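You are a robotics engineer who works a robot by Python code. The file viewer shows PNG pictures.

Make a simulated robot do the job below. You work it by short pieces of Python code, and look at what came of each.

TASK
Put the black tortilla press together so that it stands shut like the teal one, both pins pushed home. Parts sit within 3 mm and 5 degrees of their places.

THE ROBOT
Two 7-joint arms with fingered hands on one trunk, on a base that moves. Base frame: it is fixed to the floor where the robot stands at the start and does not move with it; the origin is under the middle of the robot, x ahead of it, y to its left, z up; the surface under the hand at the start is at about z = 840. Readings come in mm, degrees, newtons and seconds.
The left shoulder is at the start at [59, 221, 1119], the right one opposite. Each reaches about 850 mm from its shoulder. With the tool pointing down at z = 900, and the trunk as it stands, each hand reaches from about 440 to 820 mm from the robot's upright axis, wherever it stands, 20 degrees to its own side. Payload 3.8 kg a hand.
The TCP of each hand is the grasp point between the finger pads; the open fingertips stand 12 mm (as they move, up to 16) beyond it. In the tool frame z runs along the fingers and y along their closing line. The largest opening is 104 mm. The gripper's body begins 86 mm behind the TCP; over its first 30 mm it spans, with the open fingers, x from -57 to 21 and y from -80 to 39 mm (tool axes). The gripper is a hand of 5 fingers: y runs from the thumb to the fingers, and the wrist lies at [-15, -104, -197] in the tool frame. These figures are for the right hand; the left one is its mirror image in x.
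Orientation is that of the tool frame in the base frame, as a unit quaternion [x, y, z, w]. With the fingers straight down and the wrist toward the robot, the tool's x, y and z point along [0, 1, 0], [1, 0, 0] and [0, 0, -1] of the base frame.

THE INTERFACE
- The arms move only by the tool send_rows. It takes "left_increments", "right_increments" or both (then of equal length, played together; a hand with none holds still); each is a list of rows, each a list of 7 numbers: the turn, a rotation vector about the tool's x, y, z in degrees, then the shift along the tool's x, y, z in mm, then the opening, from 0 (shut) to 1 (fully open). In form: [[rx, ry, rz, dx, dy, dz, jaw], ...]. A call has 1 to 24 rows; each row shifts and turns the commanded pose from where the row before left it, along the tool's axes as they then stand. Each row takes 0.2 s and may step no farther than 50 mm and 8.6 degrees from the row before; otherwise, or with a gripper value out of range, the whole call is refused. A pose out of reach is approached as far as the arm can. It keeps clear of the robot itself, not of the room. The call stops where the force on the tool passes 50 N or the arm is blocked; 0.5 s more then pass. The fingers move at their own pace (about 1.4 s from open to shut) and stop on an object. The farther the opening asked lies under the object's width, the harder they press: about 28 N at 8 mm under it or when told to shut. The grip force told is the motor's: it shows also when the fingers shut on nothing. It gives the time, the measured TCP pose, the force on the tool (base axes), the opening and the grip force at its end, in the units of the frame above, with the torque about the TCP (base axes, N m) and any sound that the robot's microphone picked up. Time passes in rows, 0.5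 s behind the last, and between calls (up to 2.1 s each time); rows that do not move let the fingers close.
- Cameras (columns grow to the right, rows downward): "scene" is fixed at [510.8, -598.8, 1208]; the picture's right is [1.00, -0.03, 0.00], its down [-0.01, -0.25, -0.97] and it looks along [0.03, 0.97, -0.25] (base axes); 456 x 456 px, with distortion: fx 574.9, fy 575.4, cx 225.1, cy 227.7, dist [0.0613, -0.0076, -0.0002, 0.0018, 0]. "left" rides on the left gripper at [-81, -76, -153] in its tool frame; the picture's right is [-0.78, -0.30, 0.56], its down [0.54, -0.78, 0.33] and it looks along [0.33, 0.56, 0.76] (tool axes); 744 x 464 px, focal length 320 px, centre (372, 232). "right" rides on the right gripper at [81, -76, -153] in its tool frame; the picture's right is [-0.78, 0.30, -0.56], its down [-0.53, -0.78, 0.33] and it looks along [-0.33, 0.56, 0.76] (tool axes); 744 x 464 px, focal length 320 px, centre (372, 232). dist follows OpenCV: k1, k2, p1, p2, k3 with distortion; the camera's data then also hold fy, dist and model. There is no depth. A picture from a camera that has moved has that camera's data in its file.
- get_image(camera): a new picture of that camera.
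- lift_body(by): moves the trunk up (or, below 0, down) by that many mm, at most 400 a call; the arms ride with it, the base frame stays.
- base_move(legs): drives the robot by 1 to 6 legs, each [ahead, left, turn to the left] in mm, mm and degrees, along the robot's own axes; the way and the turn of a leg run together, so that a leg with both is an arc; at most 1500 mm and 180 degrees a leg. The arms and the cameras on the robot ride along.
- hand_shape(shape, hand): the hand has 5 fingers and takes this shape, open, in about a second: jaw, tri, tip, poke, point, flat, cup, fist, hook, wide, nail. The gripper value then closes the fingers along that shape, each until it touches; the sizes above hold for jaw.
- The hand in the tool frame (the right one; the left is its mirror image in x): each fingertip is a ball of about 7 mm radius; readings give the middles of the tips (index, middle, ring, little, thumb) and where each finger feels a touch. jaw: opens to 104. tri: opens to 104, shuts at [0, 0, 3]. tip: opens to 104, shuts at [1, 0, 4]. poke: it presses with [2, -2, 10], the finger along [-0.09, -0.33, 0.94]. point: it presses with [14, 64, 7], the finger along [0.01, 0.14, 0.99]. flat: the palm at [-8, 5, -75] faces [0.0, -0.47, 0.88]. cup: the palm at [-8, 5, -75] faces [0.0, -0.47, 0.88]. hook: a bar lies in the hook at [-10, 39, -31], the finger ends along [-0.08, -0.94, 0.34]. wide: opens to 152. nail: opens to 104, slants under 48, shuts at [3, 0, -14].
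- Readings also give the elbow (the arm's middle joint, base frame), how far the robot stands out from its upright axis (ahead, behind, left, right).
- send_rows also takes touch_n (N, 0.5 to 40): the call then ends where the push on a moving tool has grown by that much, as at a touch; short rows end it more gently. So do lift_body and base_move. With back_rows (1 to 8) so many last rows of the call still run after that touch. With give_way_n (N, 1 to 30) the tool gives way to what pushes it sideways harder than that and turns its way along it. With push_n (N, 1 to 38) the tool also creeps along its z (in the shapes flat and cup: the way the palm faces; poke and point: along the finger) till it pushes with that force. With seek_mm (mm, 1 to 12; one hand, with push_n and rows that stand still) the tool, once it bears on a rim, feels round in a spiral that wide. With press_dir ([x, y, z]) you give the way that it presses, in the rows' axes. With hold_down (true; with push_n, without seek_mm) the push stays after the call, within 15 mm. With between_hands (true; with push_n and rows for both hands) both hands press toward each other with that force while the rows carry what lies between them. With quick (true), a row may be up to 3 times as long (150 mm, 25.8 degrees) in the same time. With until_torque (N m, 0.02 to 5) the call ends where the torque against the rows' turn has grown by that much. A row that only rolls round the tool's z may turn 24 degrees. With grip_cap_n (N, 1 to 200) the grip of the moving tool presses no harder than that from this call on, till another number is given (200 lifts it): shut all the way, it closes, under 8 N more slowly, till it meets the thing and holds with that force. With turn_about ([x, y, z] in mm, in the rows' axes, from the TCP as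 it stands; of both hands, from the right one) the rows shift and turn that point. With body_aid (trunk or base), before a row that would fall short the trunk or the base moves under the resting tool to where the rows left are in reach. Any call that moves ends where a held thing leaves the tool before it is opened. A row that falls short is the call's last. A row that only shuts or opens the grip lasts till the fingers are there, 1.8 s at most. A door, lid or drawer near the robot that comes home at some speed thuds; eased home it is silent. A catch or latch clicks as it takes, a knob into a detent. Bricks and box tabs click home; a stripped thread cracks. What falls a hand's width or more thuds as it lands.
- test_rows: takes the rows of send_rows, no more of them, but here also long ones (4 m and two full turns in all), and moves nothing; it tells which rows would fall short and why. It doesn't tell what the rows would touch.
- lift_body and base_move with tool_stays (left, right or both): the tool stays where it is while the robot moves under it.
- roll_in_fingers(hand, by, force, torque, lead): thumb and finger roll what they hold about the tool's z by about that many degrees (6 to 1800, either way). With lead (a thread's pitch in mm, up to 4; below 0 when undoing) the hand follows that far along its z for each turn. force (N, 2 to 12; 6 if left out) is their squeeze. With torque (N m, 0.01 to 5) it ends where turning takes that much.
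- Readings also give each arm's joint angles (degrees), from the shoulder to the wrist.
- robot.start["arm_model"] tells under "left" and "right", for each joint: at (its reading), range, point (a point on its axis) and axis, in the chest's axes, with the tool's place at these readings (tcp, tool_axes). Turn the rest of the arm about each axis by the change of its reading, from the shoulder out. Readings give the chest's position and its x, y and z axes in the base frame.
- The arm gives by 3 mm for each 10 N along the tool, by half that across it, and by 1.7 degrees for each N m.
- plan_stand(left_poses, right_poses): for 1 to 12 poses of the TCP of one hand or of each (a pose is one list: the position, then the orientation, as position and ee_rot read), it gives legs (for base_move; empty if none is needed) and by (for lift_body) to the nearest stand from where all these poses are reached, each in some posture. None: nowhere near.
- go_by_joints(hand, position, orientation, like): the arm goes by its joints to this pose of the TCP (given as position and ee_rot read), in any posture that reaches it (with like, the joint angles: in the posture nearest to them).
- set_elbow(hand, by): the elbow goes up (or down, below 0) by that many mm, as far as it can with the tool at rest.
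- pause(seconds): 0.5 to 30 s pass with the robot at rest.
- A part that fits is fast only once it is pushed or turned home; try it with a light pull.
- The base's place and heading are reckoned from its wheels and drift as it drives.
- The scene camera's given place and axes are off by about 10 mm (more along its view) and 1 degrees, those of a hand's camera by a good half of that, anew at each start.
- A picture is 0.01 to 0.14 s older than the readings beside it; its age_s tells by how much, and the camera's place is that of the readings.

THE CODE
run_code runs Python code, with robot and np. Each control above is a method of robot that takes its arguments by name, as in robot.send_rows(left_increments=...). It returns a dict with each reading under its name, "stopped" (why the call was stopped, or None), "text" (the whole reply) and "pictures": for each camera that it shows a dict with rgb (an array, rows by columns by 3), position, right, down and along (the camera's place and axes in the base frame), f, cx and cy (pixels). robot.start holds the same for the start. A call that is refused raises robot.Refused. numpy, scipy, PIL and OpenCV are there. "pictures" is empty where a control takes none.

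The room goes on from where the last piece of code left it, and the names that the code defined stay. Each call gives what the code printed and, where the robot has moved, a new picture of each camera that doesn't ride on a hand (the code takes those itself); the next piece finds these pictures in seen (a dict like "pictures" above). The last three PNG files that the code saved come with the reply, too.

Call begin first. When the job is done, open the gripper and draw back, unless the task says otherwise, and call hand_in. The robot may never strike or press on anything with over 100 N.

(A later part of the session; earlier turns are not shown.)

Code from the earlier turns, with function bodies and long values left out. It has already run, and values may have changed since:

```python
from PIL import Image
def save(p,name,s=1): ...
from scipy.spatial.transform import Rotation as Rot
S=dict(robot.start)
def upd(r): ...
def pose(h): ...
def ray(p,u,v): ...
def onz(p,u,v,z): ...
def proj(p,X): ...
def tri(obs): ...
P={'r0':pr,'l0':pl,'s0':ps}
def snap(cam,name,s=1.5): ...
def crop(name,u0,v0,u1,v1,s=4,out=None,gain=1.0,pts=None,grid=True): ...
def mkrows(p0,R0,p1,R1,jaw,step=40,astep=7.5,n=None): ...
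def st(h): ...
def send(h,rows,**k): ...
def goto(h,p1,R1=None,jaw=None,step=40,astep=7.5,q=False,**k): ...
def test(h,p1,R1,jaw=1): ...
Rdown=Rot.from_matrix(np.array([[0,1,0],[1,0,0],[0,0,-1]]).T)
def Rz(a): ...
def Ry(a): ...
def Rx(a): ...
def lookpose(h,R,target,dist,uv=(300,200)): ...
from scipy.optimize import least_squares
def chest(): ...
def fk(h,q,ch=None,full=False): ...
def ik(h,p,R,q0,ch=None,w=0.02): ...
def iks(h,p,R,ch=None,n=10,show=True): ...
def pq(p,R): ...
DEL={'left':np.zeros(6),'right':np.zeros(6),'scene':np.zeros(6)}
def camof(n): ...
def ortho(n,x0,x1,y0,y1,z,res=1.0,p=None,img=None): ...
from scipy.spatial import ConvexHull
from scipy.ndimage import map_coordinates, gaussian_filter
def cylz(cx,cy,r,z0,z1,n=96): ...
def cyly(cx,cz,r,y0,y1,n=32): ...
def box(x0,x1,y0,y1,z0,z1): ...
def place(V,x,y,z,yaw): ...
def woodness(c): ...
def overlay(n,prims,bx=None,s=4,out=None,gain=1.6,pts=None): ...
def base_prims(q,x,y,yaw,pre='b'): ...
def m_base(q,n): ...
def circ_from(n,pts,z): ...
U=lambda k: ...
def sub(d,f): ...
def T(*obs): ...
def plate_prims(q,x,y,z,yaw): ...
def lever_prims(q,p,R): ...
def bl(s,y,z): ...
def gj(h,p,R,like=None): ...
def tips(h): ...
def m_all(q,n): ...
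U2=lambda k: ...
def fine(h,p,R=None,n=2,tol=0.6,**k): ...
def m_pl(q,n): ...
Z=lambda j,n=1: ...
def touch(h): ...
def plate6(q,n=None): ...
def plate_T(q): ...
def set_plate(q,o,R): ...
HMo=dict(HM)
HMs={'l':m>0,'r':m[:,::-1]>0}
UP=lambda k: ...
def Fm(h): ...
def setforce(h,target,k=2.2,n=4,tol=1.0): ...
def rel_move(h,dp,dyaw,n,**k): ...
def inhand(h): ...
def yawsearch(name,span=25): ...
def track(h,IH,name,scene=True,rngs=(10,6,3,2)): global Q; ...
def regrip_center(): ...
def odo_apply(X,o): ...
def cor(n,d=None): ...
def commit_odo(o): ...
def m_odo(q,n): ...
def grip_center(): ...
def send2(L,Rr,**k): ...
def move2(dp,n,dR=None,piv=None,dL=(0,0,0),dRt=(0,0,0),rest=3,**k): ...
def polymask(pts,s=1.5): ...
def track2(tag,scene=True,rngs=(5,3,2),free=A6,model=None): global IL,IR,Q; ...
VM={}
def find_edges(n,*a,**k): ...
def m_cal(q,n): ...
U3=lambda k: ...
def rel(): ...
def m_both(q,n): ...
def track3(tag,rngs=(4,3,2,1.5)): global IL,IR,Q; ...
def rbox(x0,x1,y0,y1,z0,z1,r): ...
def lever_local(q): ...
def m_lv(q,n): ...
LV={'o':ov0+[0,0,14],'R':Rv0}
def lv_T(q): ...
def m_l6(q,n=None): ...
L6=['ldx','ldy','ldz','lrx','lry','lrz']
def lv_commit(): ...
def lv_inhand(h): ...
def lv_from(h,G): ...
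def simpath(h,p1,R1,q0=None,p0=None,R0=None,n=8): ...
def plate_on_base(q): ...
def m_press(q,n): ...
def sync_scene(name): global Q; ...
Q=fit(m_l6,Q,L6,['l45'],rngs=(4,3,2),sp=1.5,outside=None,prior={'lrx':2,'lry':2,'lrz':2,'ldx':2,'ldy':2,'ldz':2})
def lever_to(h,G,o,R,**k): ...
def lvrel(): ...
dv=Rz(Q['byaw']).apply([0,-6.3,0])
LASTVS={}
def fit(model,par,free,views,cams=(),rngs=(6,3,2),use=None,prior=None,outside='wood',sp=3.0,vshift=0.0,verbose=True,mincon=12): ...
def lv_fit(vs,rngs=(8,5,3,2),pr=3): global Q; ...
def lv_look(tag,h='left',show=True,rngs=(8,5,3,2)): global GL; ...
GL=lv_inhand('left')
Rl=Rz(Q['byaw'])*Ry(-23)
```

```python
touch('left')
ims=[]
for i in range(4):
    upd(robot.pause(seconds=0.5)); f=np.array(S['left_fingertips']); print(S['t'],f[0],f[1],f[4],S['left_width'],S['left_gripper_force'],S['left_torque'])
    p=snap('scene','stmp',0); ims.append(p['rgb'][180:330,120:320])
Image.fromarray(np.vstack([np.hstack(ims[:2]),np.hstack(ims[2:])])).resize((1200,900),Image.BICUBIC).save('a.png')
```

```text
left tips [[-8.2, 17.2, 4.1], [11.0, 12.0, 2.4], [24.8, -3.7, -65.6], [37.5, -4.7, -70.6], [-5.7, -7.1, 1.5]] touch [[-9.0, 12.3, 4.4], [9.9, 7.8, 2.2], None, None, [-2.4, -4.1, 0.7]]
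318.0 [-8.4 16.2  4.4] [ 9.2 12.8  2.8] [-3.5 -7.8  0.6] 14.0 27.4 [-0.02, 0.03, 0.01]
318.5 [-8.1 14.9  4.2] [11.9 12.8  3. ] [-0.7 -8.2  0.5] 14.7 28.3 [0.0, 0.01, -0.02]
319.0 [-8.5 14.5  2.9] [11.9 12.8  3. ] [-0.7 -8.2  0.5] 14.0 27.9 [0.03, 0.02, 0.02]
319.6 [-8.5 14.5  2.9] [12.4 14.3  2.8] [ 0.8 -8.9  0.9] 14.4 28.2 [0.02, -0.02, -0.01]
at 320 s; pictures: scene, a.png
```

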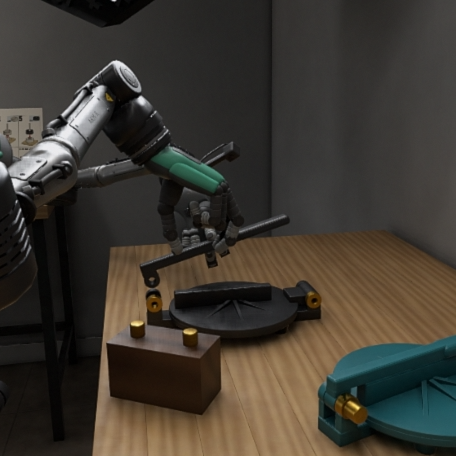

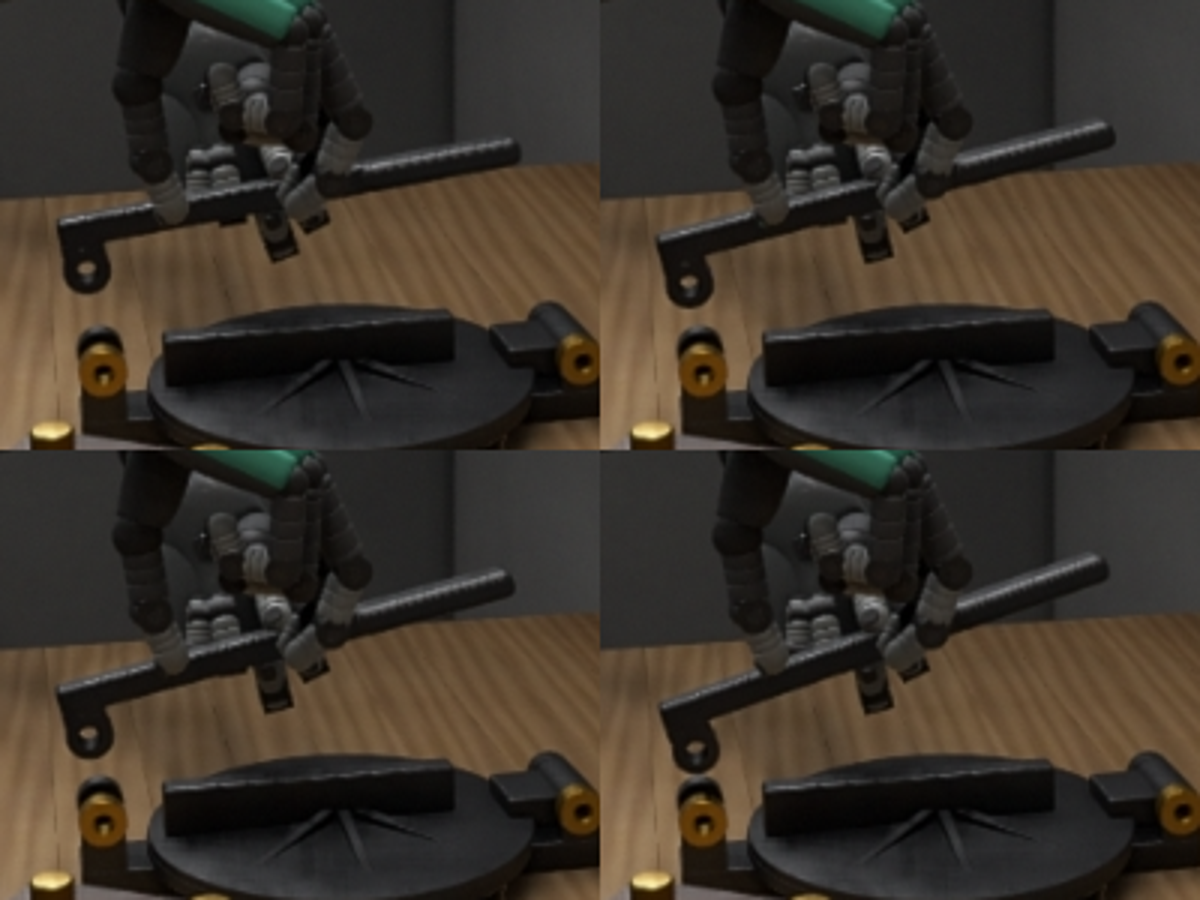

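```python
def lv_pitchsearch(tag):
    best=[]; ax=LV['R'].apply([0,1,0]); 
    ims={}
    for n in('s'+tag,'l'+tag):
        img=gaussian_filter(np.log(P[n]['rgb'].astype(float).mean(2)+12),1.3); ims[n]=np.gradient(img)
    for a in np.arange(-30,30.1,1):
        for dz in(-3,0,3):
            q=dict(Q); q.update(lrx=ax[0]*a,lry=ax[1]*a,lrz=ax[2]*a,ldz=dz); pm=m_l6(q); sc=0
            for n,(gy,gx) in ims.items():
                p=cor(n)
                for k in(('vhand','vlug','vbar') if n[0]=='s' else('vhand',)):
                    uv=proj(p,pm[k]); h=uv[ConvexHull(uv).vertices]; h2=np.roll(h,-1,0); L=np.linalg.norm(h2-h,axis=1); d=(h2-h)/L[:,None]
                    for t in(.15,.5,.85):
                        m_=h*(1-t)+h2*t; g=map_coordinates(gx,m_.T[::-1],order=1)*d[:,1]-map_coordinates(gy,m_.T[::-1],order=1)*d[:,0]; sc+=(g*L).sum()
            best.append((sc,a,dz))
    _,a,dz=max(best); Q.update(lrx=ax[0]*a,lry=ax[1]*a,lrz=ax[2]*a,ldz=dz); lv_commit(); return a,dz
GL0=(np.array([103.,0,0]),None)
def lv_look(tag,h='left',show=True,rngs=(6,4,2,2),search=True):
    global GL
    lv_from(h,GL); snap('right','r'+tag,0); snap('left','l'+tag,0); snap('scene','s'+tag,0)
    VM['r'+tag]=HMs['r']|HMo['r']; VM['l'+tag]=HMs['l']
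    if search: print('search',lv_pitchsearch(tag))
    out=lv_fit(['r'+tag,'l'+tag,'s'+tag],rngs); GL=lv_inhand(h)
    if show:
        d=m_l6(Q); d.update({k:v for k,v in m_press(Q,0).items() if k in('bne1','bne2','prib')})
        overlay('r'+tag,d,out='a.png',s=3,gain=2); overlay('s'+tag,d,out='b.png',s=6,gain=2); crop('r'+tag,70,270,200,380,8,out='c.png',gain=2)
    return out
Rl_=Rot.from_matrix(np.array([[-1,0,0],[0,0,-1],[0,-1,0.]]).T); GL=(-Rl_.apply([103,0.5,22.8]),Rl_)
lv_look('48')
```

```text
search (np.float64(2.0), -3)
{'r48': (414, 0.62), 'l48': (307, 0.34), 's48': (165, 0.34)} {'ldx': -1.21, 'ldy': 0.41, 'ldz': 3.22, 'lrx': -6.19, 'lry': -0.53, 'lrz': 0.35} {'r48': [-0.0, 0.0], 'l48': [1.3, -3.0], 's48': [1.2, 4.8]}
hole [-123.4   -0.4  918.9] handle [ 44.8   1.2 986.3] ypr [  0.  -15.4  -4.1]
tcp in lever [104.   -0.1  22.1] axes in tool [[-1.0, 0.04, -0.03], [0.04, 0.1, -0.99], [-0.04, -0.99, -0.1]]
at 320 s; pictures: a.png, b.png, c.png
```

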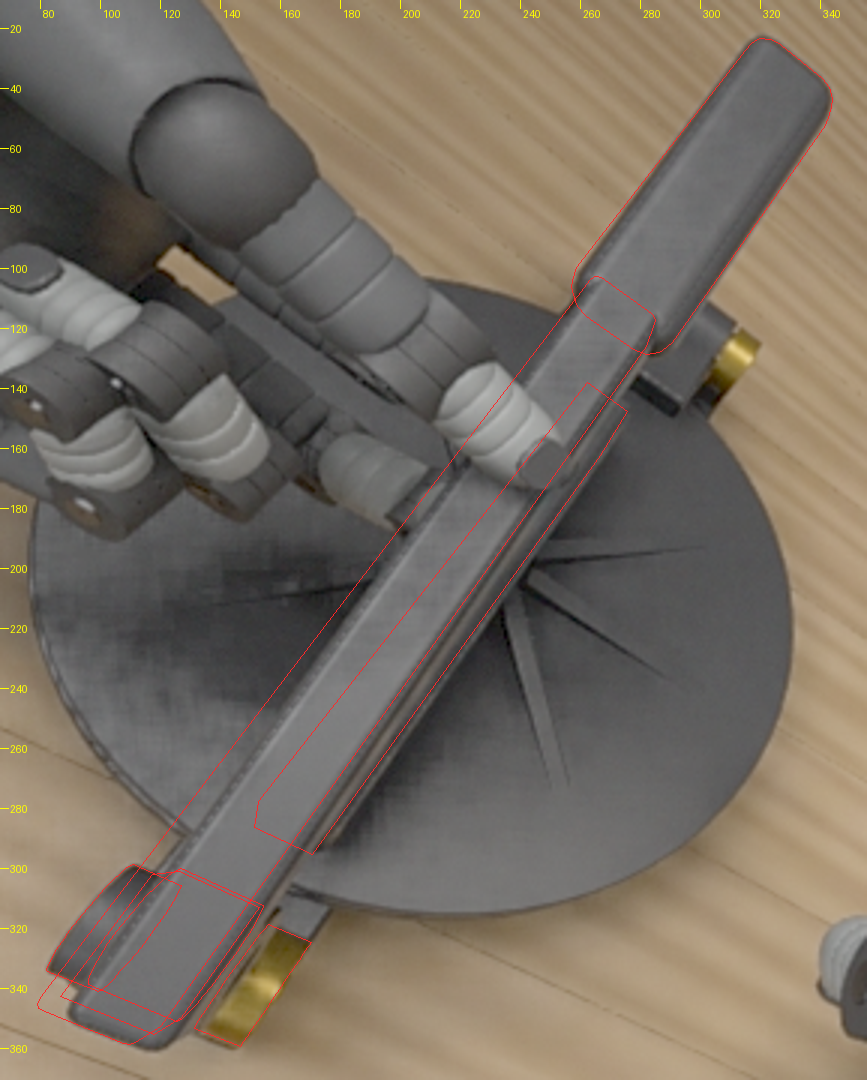

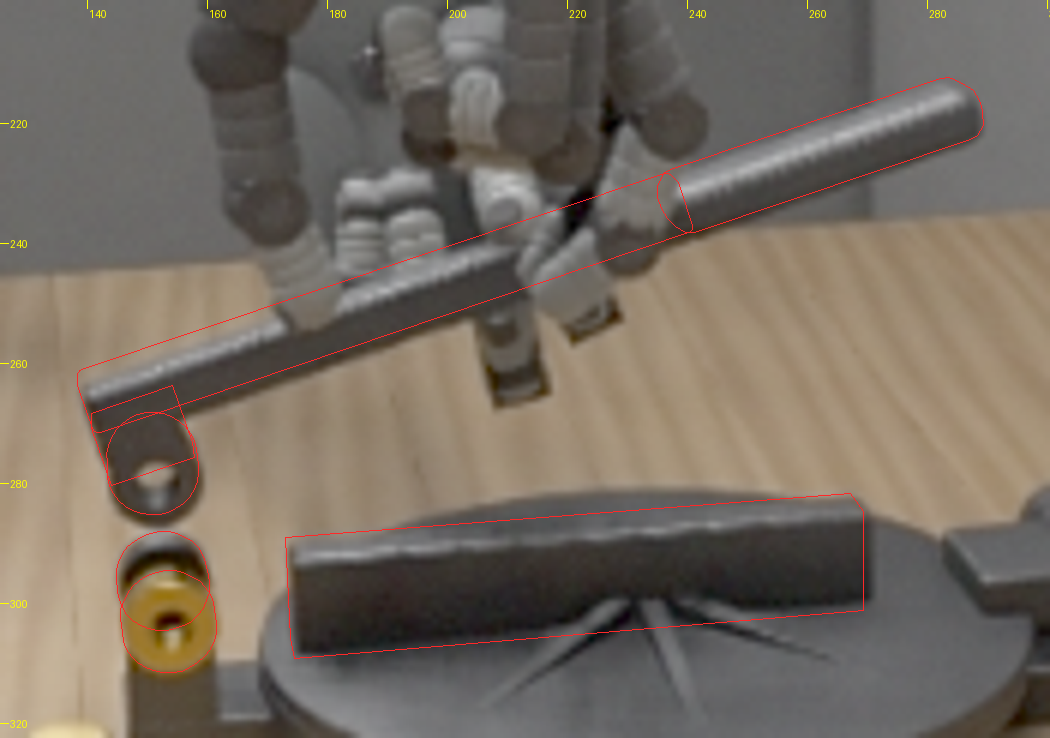

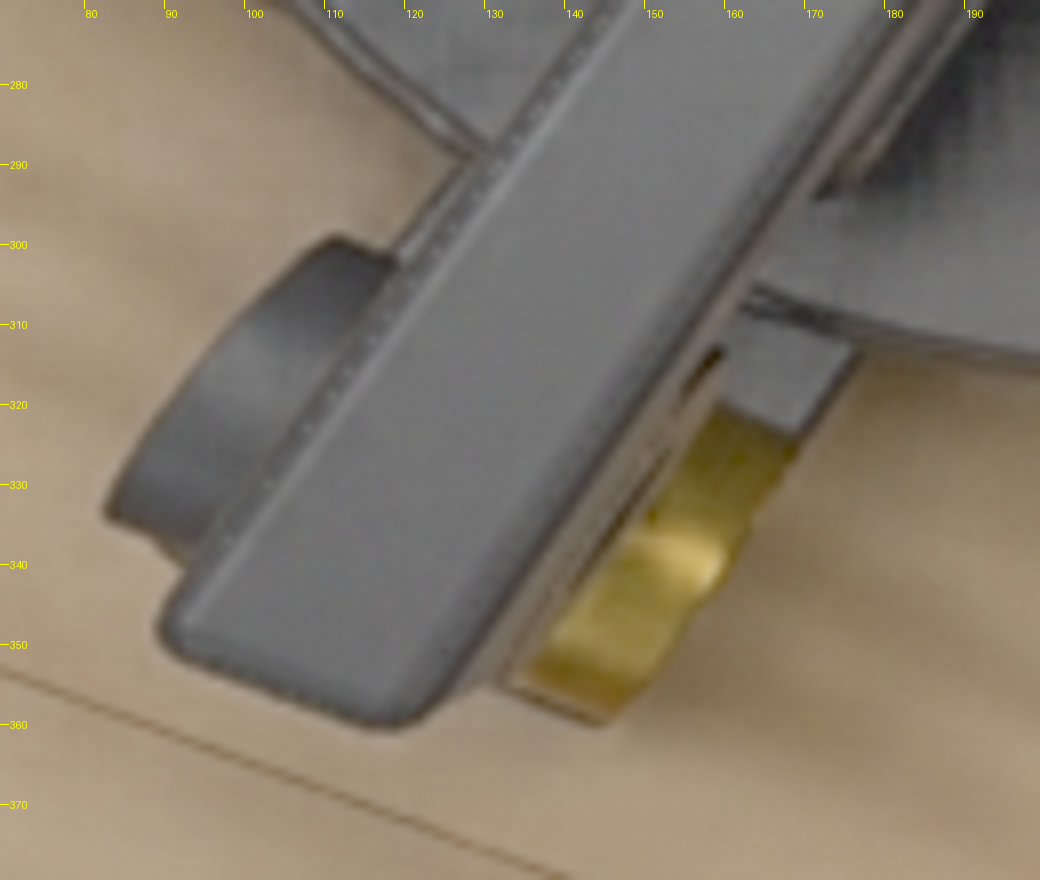

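```python
def tob(X): return Rz(Q['byaw']).inv().apply(np.asarray(X)-[Q['bx'],Q['by'],0])
X,e=T(('r48',146,336),('s48',151.5,280)); print(tob(X),e,'cam',tob(cor('r48')['position']))
dy=-(tob(X)[1]+7.6); print(dy)
p,R=pose('left'); B=Rz(Q['byaw'])
goto('left',p+B.apply([2,dy,-10]),step=2)
snap('right','r49',0); snap('scene','s49',0); crop('r49',70,270,200,380,8,out='a.png',gain=2); crop('s49',130,190,300,320,6,out='b.png',gain=2); touch('left')
```

```text
[-123.8  -11.7  917.6] [1.5, 0.5] cam [-141.9  -18.8 1143.3]
4.056904494518092
left pos [501.4 256.7 957.2] F [0.3, -0.2, -4.6] T [0.0, 0.02, -0.01] w 14.4 gf 27.7 stopped None t 321.0
   err [ 0.8 -0.3 -0.6] ang 0.3
left tips [[-8.2, 13.6, 2.4], [13.0, 14.3, 2.5], [24.8, -3.7, -65.6], [37.5, -4.7, -70.6], [1.8, -9.8, 0.6]] touch [[-7.6, 9.8, 2.6], [12.6, 10.3, 2.1], None, None, [2.2, -5.0, 1.3]]
at 321 s; pictures: scene, a.png, b.png
```

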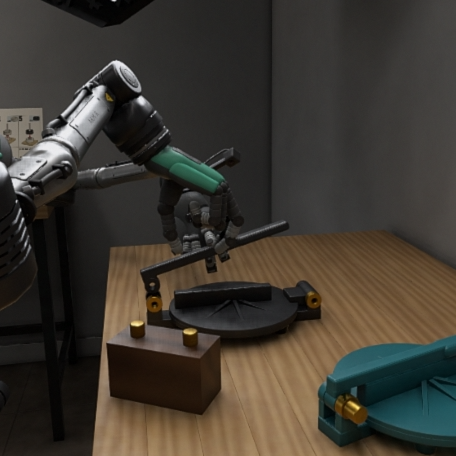

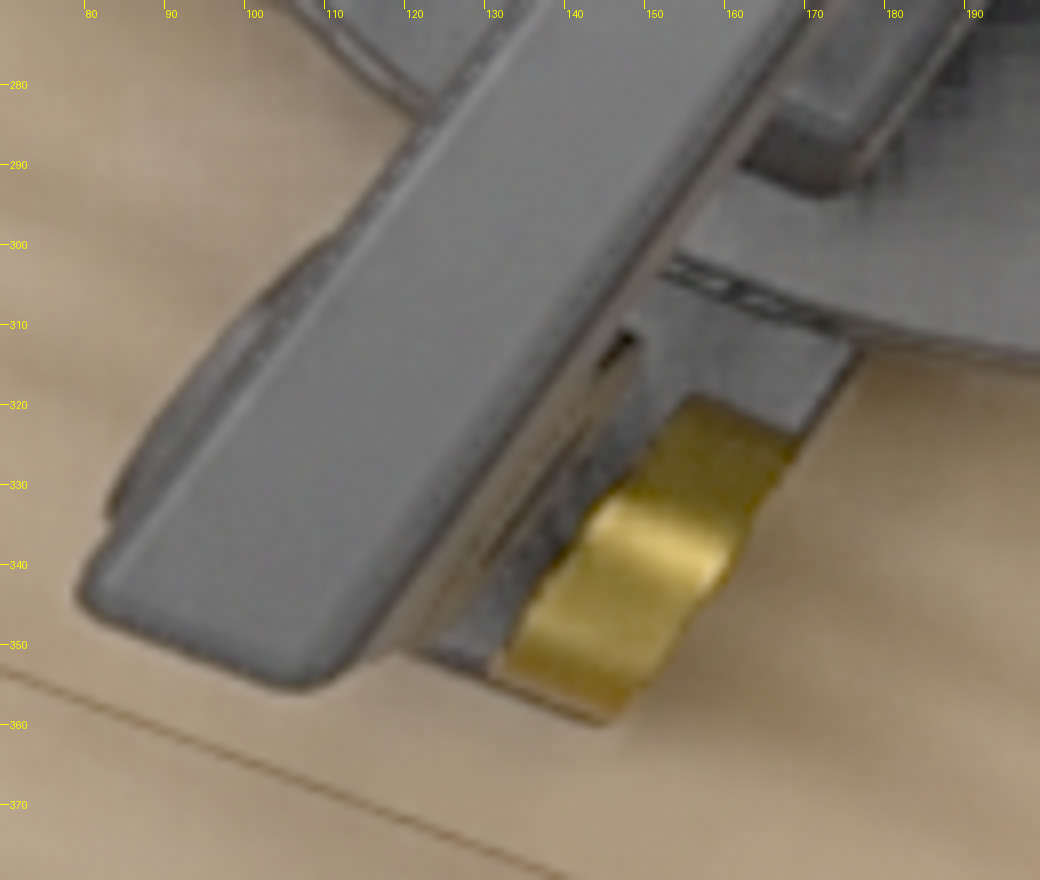

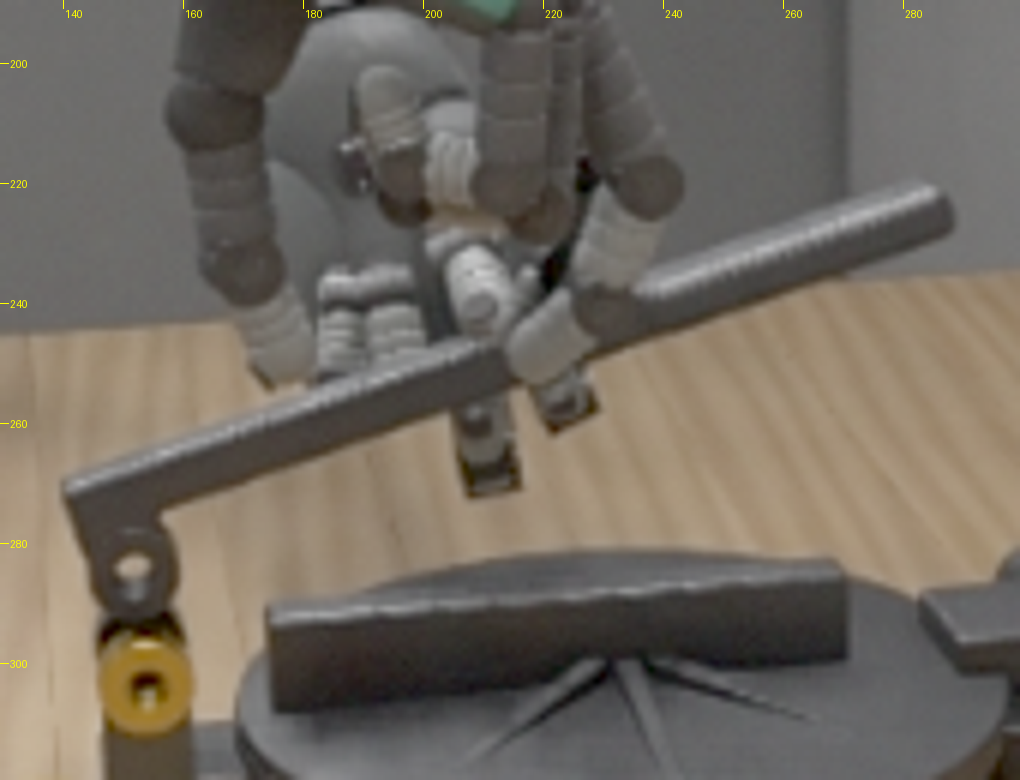

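```python
X,e=T(('r49',136,332),('s49',151.8,285.5)); print(tob(X),e)
dy=-(tob(X)[1]+7.9); print(dy)
p,R=pose('left')
goto('left',p+B.apply([1,dy*0.8,-1]),step=1); send('left',Z(.03,2))
snap('right','r50',0); snap('scene','s50',0); crop('r50',70,270,200,380,8,out='a.png',gain=2); crop('s50',130,190,300,320,6,out='b.png',gain=2); touch('left')
```

```text
[-123.4   -5.6  906.7] [0.8, 0.3]
-2.3385758530219123
left pos [502.6 255.8 954.9] F [-0.8, -0.4, -4.4] T [0.04, 0.01, 0.03] w 14.4 gf 28.4 stopped None t 322.0
   err [-0.1  0.8 -1.3] ang 0.1
left tips [[-8.2, 13.6, 2.4], [13.0, 14.3, 2.5], [24.8, -3.7, -65.6], [37.5, -4.7, -70.6], [0.8, -9.9, 1.7]] touch [[-7.7, 9.8, 3.5], [13.0, 10.3, 1.8], None, None, [2.4, -4.9, 2.4]]
at 323 s; pictures: scene, a.png, b.png
```

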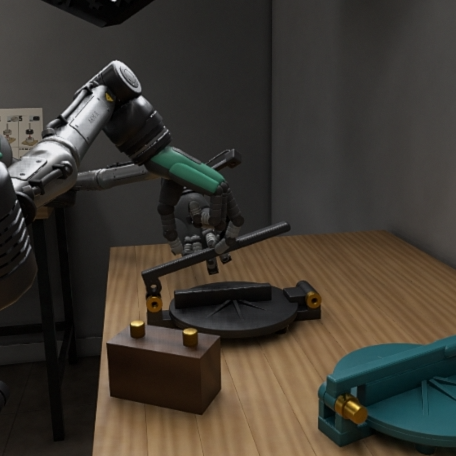

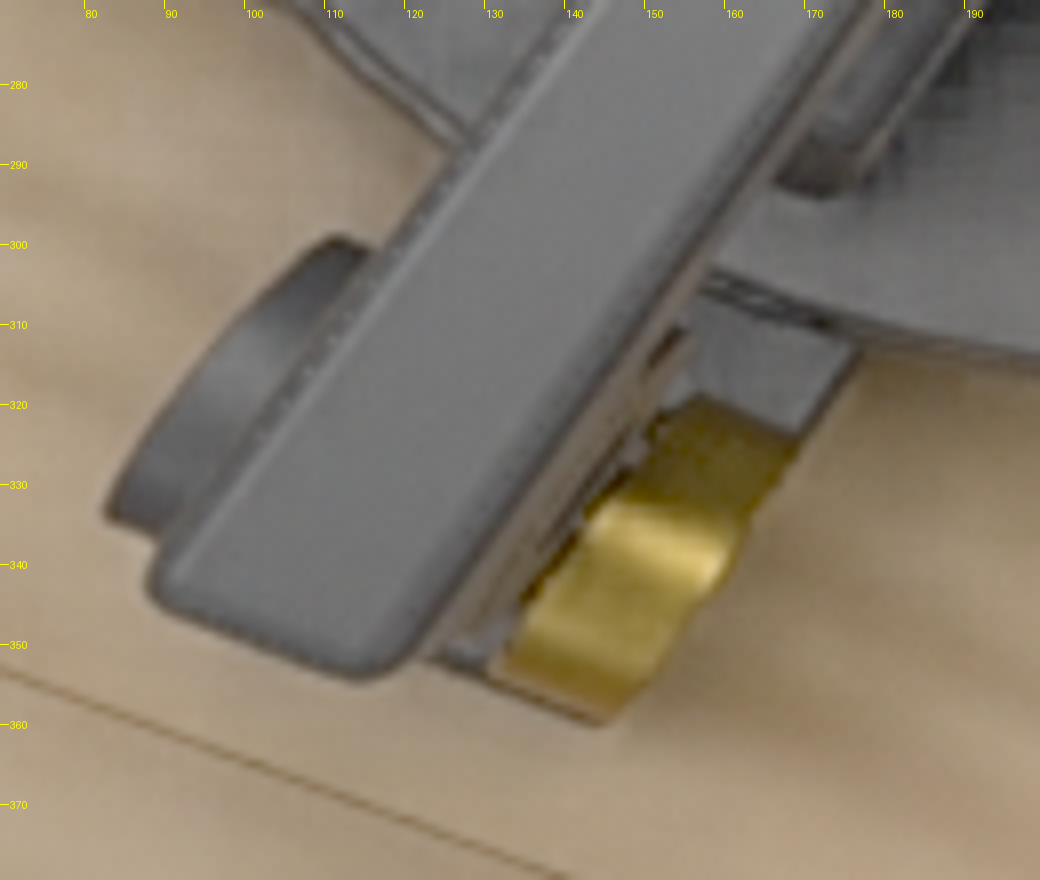

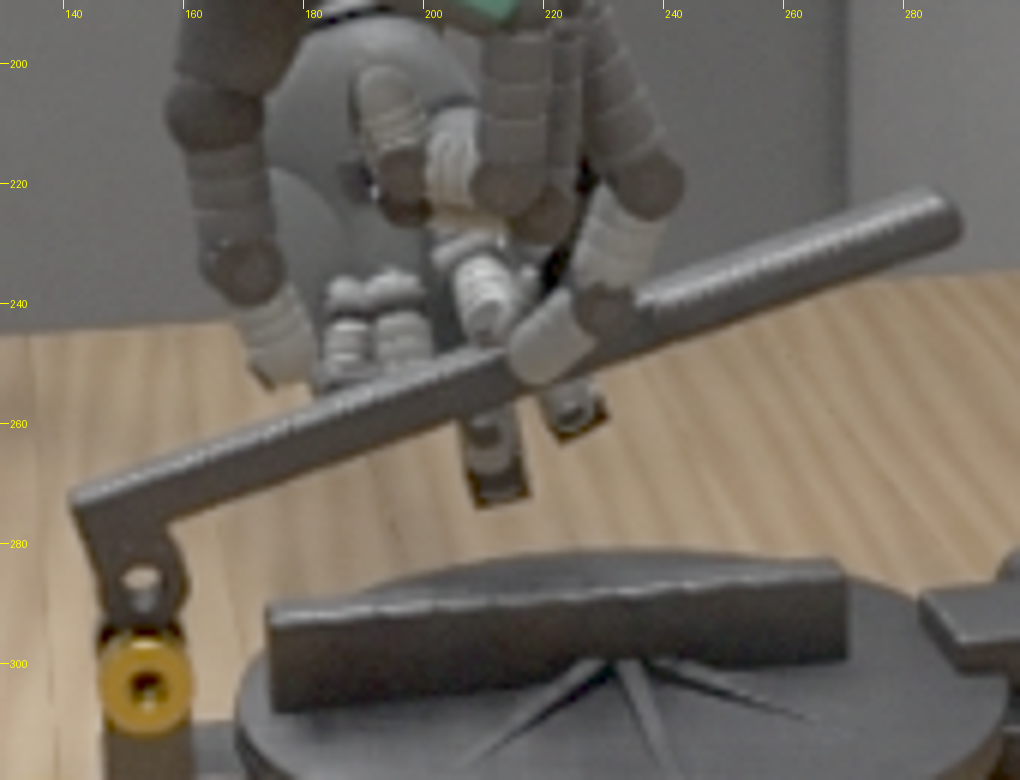

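```python
p,R=pose('left')
goto('left',p+B.apply([0,0.3,-12]),step=2,touch_n=3)
snap('right','r51',0); snap('scene','s51',0); crop('r51',70,270,200,380,8,out='a.png',gain=2); crop('s51',130,190,300,320,6,out='b.png',gain=2); touch('left')
```

```text
left pos [503.5 255.1 944.8] F [0.0, -0.9, -5.0] T [0.03, 0.0, 0.04] w 13.9 gf 28.2 stopped None t 324.5
   err [ 0.9 -0.9  1.6] ang 0.0
left tips [[-6.3, 12.8, 3.0], [7.0, 15.5, 3.1], [24.8, -3.7, -65.6], [37.5, -4.7, -70.6], [1.5, -9.6, 1.3]] touch [[-6.9, 9.0, 3.6], [7.5, 10.5, 3.0], None, None, [1.7, -5.5, 1.7]]
at 325 s; pictures: scene, a.png, b.png
```

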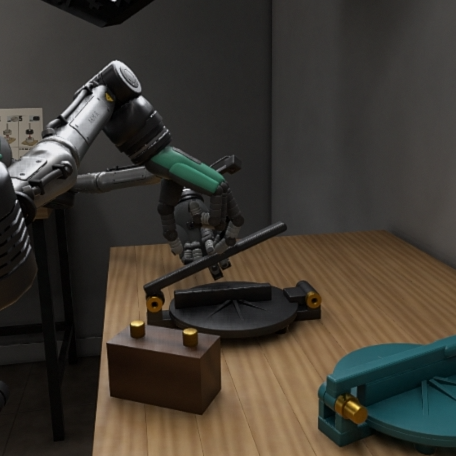

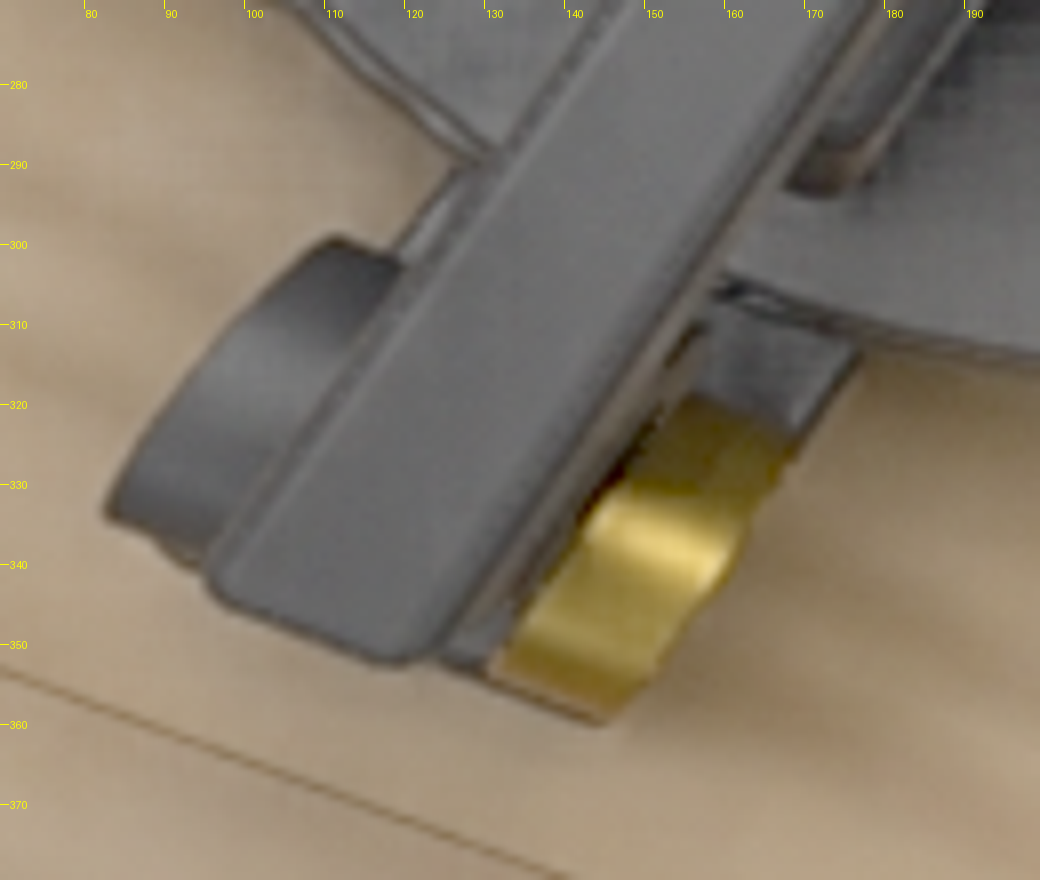

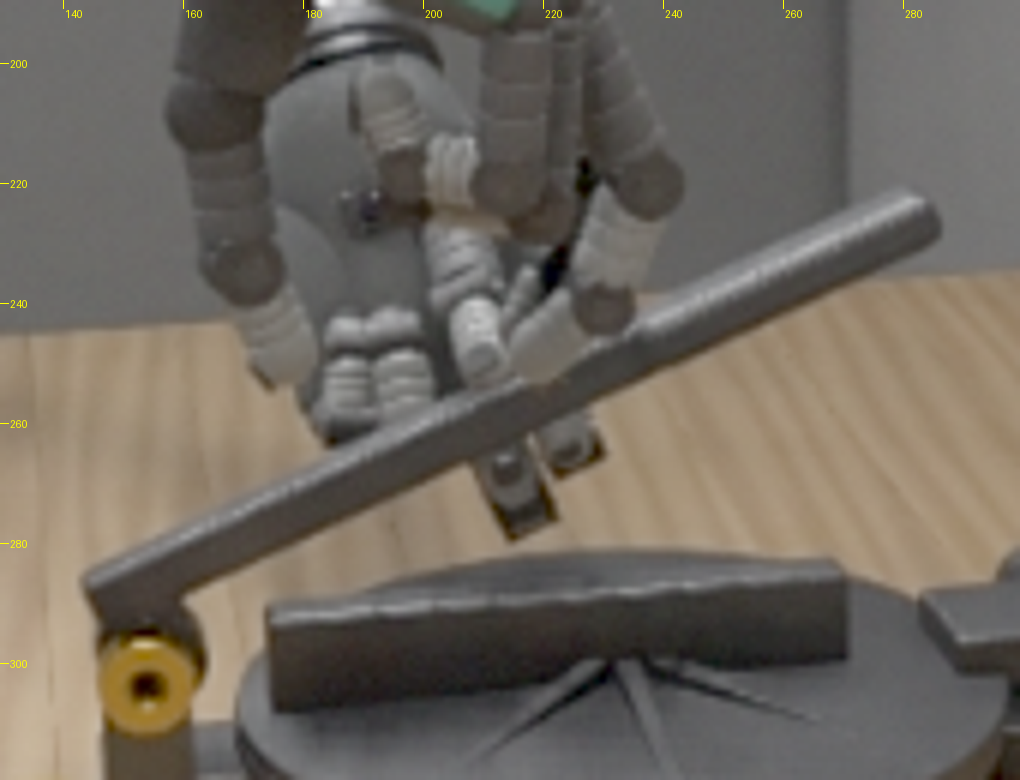

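```python
p,R=pose('left'); print(tob(p))
goto('left',p+B.apply([0,0.6,-16]),step=2,touch_n=3); send('left',Z(.03,2))
lv_look('52'); touch('left')
```

```text
[-24.4   2.9 944.8]
left pos [502.1 256.6 927.5] F [0.1, 0.3, -3.5] T [0.03, 0.03, -0.04] w 14.0 gf 28.0 stopped None t 326.7
   err [-1.3  0.9 -1.3] ang 0.2
search (np.float64(12.0), 0)
{'r52': (469, 0.57), 'l52': (365, 0.09), 's52': (211, 0.49)} {'ldx': -0.95, 'ldy': -2.19, 'ldz': -1.34, 'lrx': 3.15, 'lry': 2.42, 'lrz': -2.39} {'r52': [0.0, -0.0], 'l52': [1.6, 0.0], 's52': [0.6, 0.3]}
hole [-129.8    8.   902.3] handle [ 49.4  -1.3 927. ] ypr [-3.  -1.4 -0.5]
tcp in lever [104.8   1.9  22.7] axes in tool [[-0.96, 0.28, 0.03], [-0.02, 0.06, -1.0], [-0.28, -0.96, -0.05]]
left tips [[-6.0, 15.6, 3.7], [7.9, 12.8, 2.4], [24.8, -3.7, -65.6], [37.5, -4.7, -70.6], [-2.8, -8.3, 1.3]] touch [[-6.6, 13.0, 3.7], [6.8, 9.7, 2.1], None, None, [-1.7, -5.2, 2.1]]
at 327 s; pictures: scene, a.png, b.png, c.png
```

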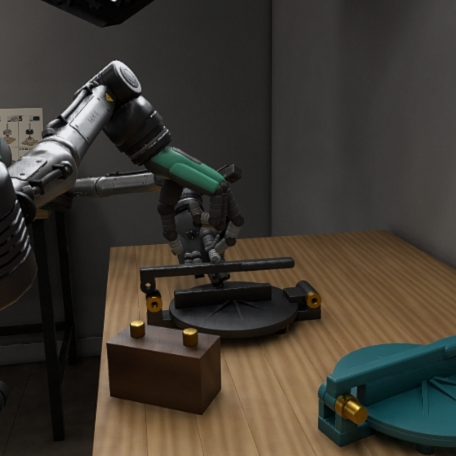

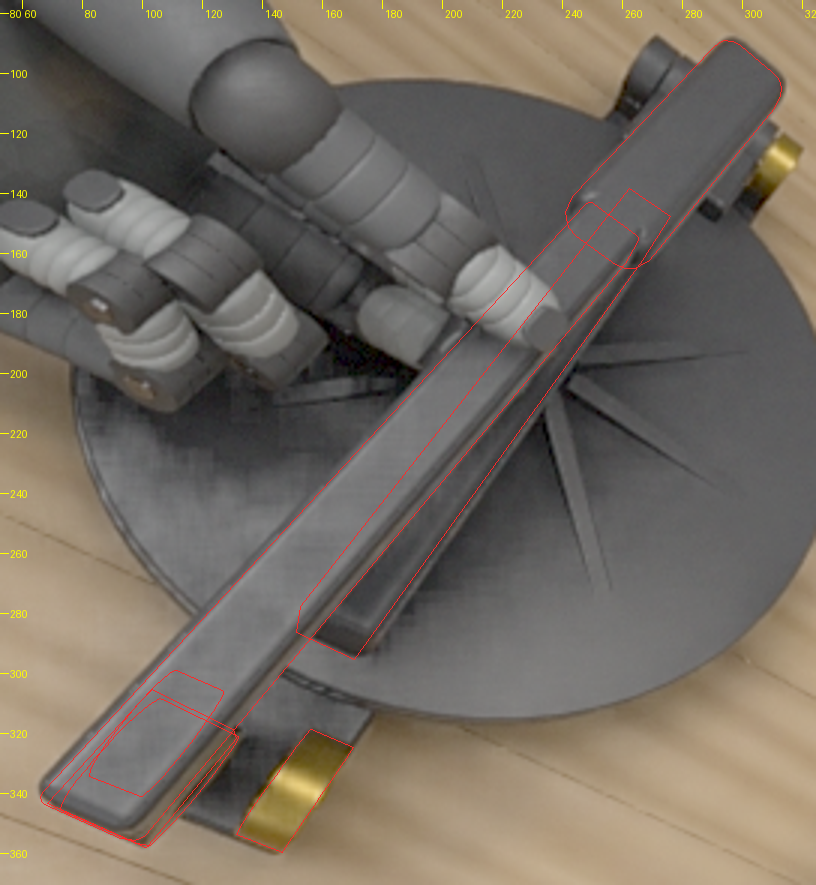

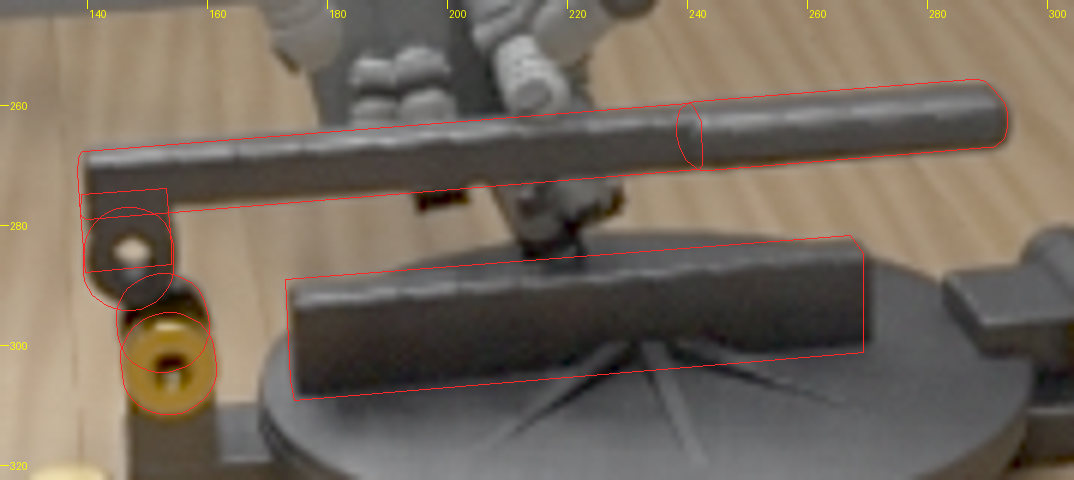

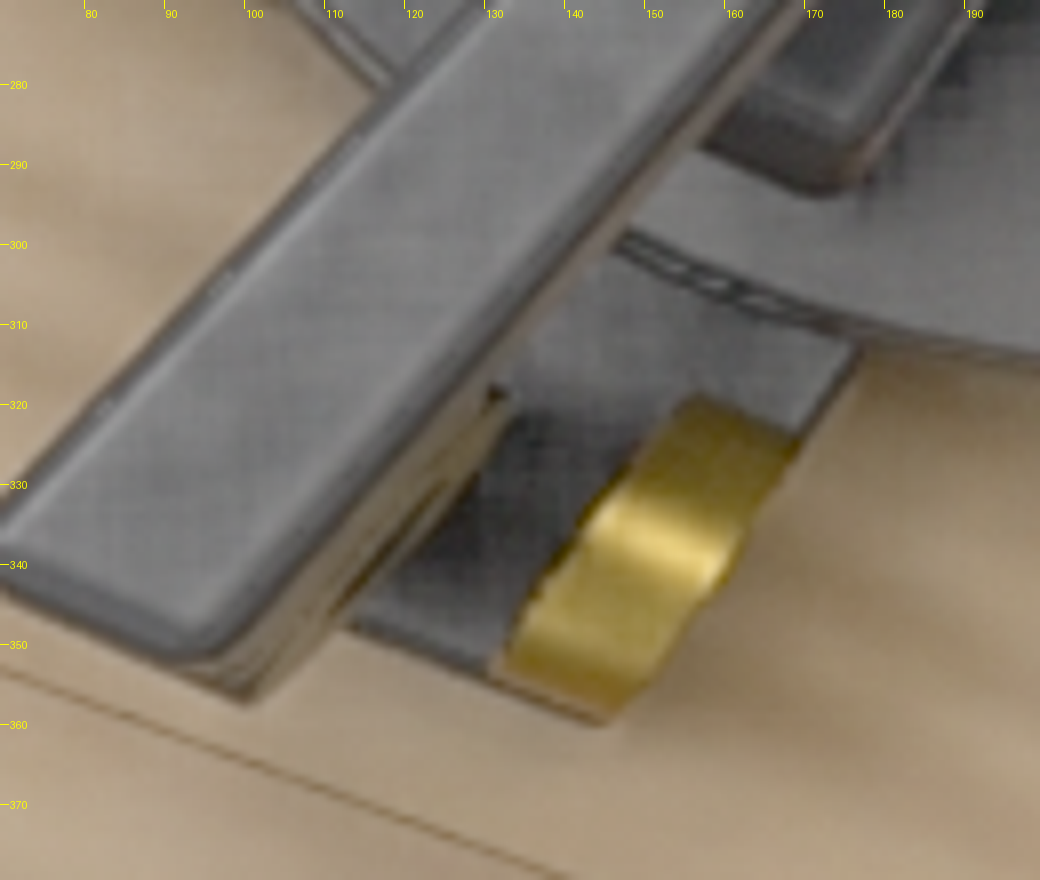

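```python
RR=Rz(Q['byaw']+90)*Rdown
q=simpath('right',bl(58,0,1000),RR,n=4)
goto('right',[530,170,1010],RR,jaw=0.5); print(S['right_joint angles'])
goto('right',bl(60,-3,985),RR,step=20); 
lv_look('53')
save(P['r53'],'c.png',1.5)
```

```text
[ 96.  31. -73. 108.  65. -79.  45.] e 0.0 m 36 [ 321. -188. 1105.]
   [ 98.  27. -75.  94.  80. -68.  14.] e 0.0 m 47 [ 331. -167. 1114.]
   [ 99.  17. -75.  73.  97. -69. -21.] e 0.0 m 40 [ 345. -117. 1120.]
   [102.  -3. -72.  37. 108. -82. -58.] e 0.0 m 20 [ 346.  -17. 1135.]
right pos [ 529.1  169.4 1010.3] F [-0.6, -0.2, -0.2] T [0.01, 0.03, 0.0] w 51.2 gf 0.1 stopped None t 330.2
   err [-0.9 -0.6  0.3] ang 0.2
[92.1, 21.6, -61.7, 75.7, 102.6, -86.2, -44.0]
right pos [590.3 261.  984.8] F [-0.4, -0.4, 0.0] T [0.04, 0.01, 0.01] w 51.2 gf 0.1 stopped None t 332.0
   err [ 2.4 -0.1 -0.2] ang 0.3
search (np.float64(-1.0), 0)
{'r53': (467, 0.44), 'l53': (347, 0.11), 's53': (230, 0.2)} {'ldx': 1.8, 'ldy': -3.28, 'ldz': 2.54, 'lrx': -0.26, 'lry': 0.87, 'lrz': 0.47} {'r53': [-0.0, -0.0], 'l53': [-3.2, -3.6], 's53': [-0.0, 0.5]}
hole [-128.4    3.8  905. ] handle [ 51.   -4.4 929.1] ypr [-2.7 -1.2 -0.7]
tcp in lever [103.3   5.3  20.2] axes in tool [[-0.96, 0.28, 0.02], [-0.01, 0.06, -1.0], [-0.28, -0.96, -0.05]]
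at 332 s; pictures: scene, a.png, b.png, c.png
```

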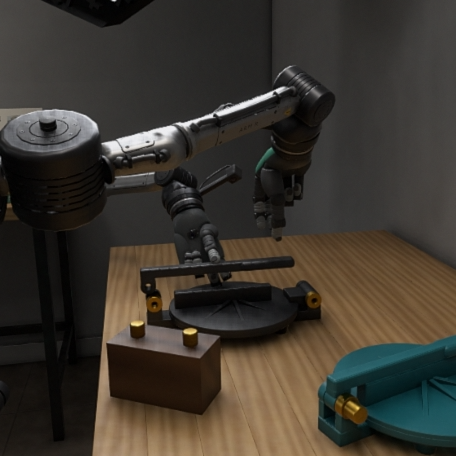

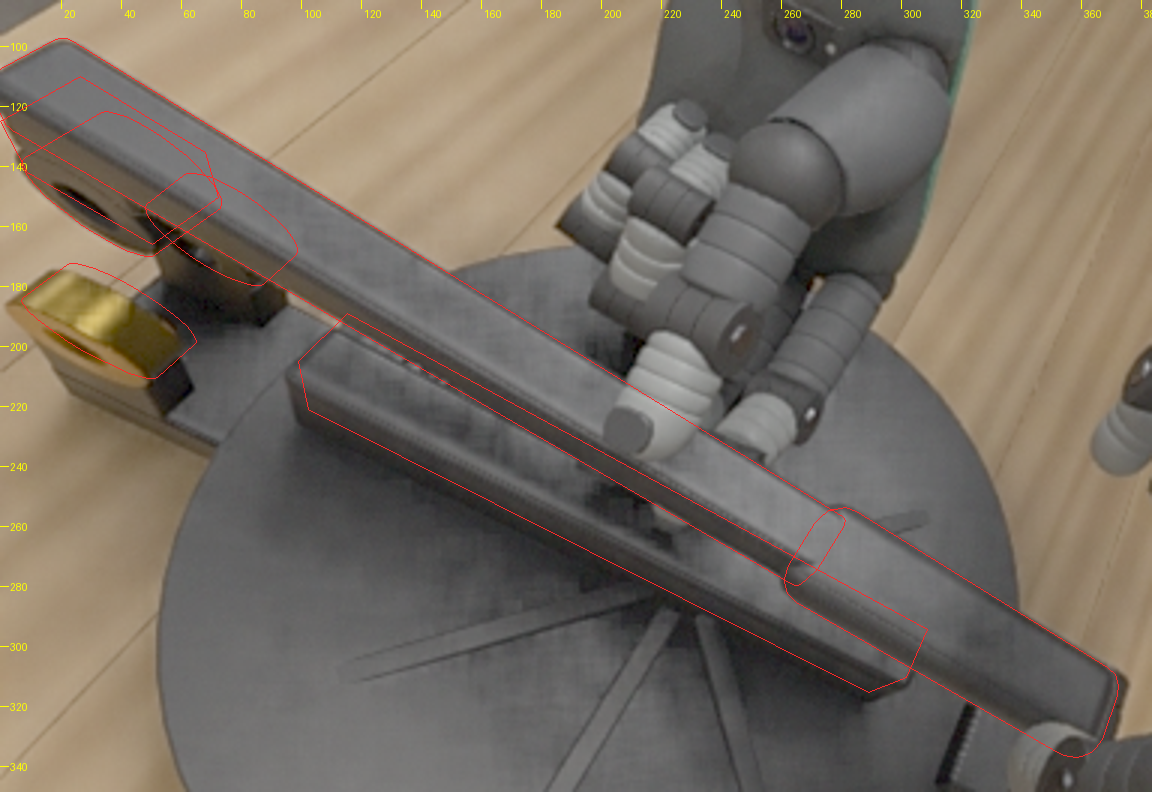

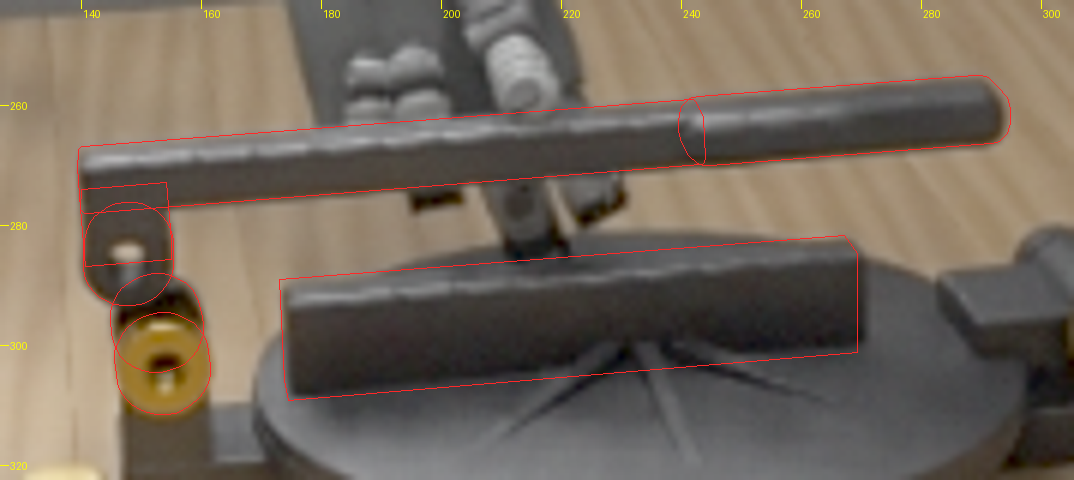

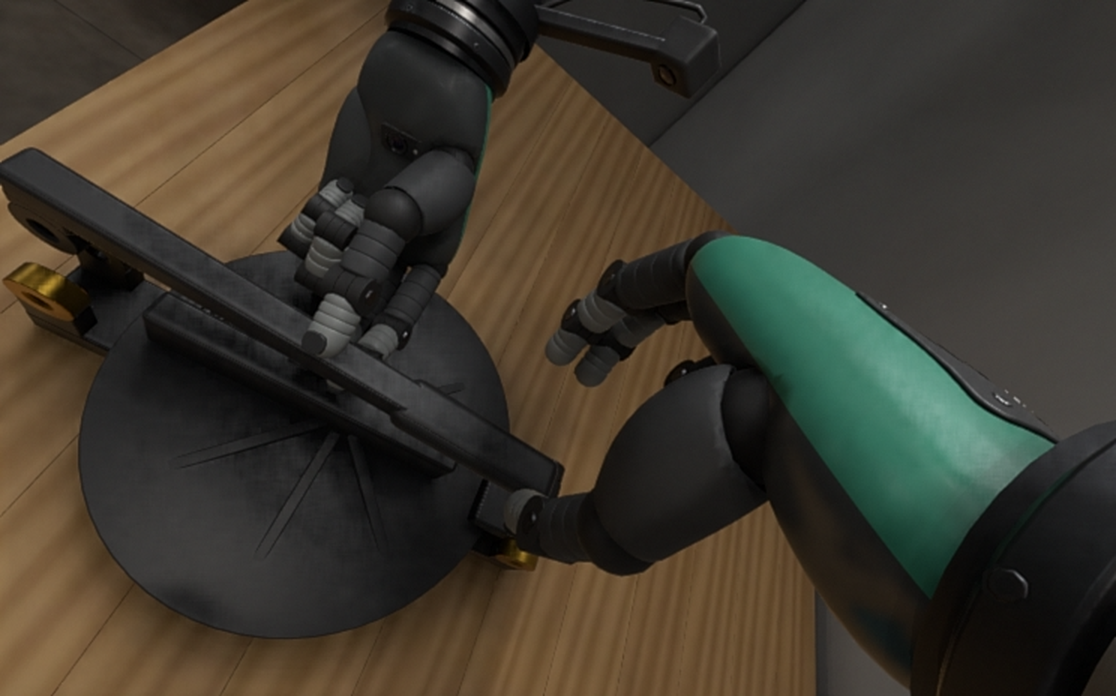

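```python
hp=LV['o']+LV['R'].apply([181,0,20.4]); print(hp,tob(hp))
RRg=Rz(Q['byaw']-2+90)*Rdown
pg=hp+[0,0,2]
goto('right',pg+[0,0,25],RRg,step=10,jaw=0.45,touch_n=3); fine('right',pg+[0,0,22],RRg,n=1,touch_n=3)
goto('right',pg,RRg,step=4,touch_n=2.5)
lv_look('54',search=False)
print(LV['R'].inv().apply(tips('right')-LV['o']))
save(P['l54'],'c.png',1.5)
```

```text
[580.1 258.6 929.1] [ 51.9  -4.4 929.1]
right pos [578.2 258.  957.2] F [0.5, 0.7, -0.5] T [0.03, 0.02, 0.02] w 46.6 gf 0.1 stopped None t 333.6
   err [-1.9 -0.6  1.1] ang 0.3
right pos [581.9 259.1 952.5] F [0.0, 0.0, 0.2] T [-0.01, -0.01, -0.05] w 46.8 gf 0.0 stopped None t 334.3
   err [ 1.8  0.5 -0.6] ang 0.23
right pos [579.3 257.7 930.6] F [0.1, 0.3, 0.7] T [-0.01, -0.03, 0.0] w 46.8 gf 0.0 stopped None t 335.8
   err [-0.8 -0.9 -0.5] ang 0.3
{'r54': (499, 0.43), 'l54': (281, 0.29), 's54': (224, 0.35)} {'ldx': -0.84, 'ldy': -0.3, 'ldz': -0.23, 'lrx': -0.43, 'lry': -0.22, 'lrz': 0.03} {'r54': [-0.0, 0.0], 'l54': [-1.4, -5.3], 's54': [0.4, 0.4]}
hole [-129.4    4.2  905.1] handle [ 49.9  -4.2 929.2] ypr [-2.8 -1.2 -1.2]
tcp in lever [104.2   5.6  20.5] axes in tool [[-0.96, 0.27, 0.02], [-0.01, 0.07, -1.0], [-0.28, -0.96, -0.06]]
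[[172.   30.5  18.5]
 [188.6  28.9  18.2]
 [207.7  -8.6  76.4]
 [218.9  -9.9  81.5]
 [181.8 -31.3  19.2]]
at 336 s; pictures: scene, a.png, b.png, c.png
```

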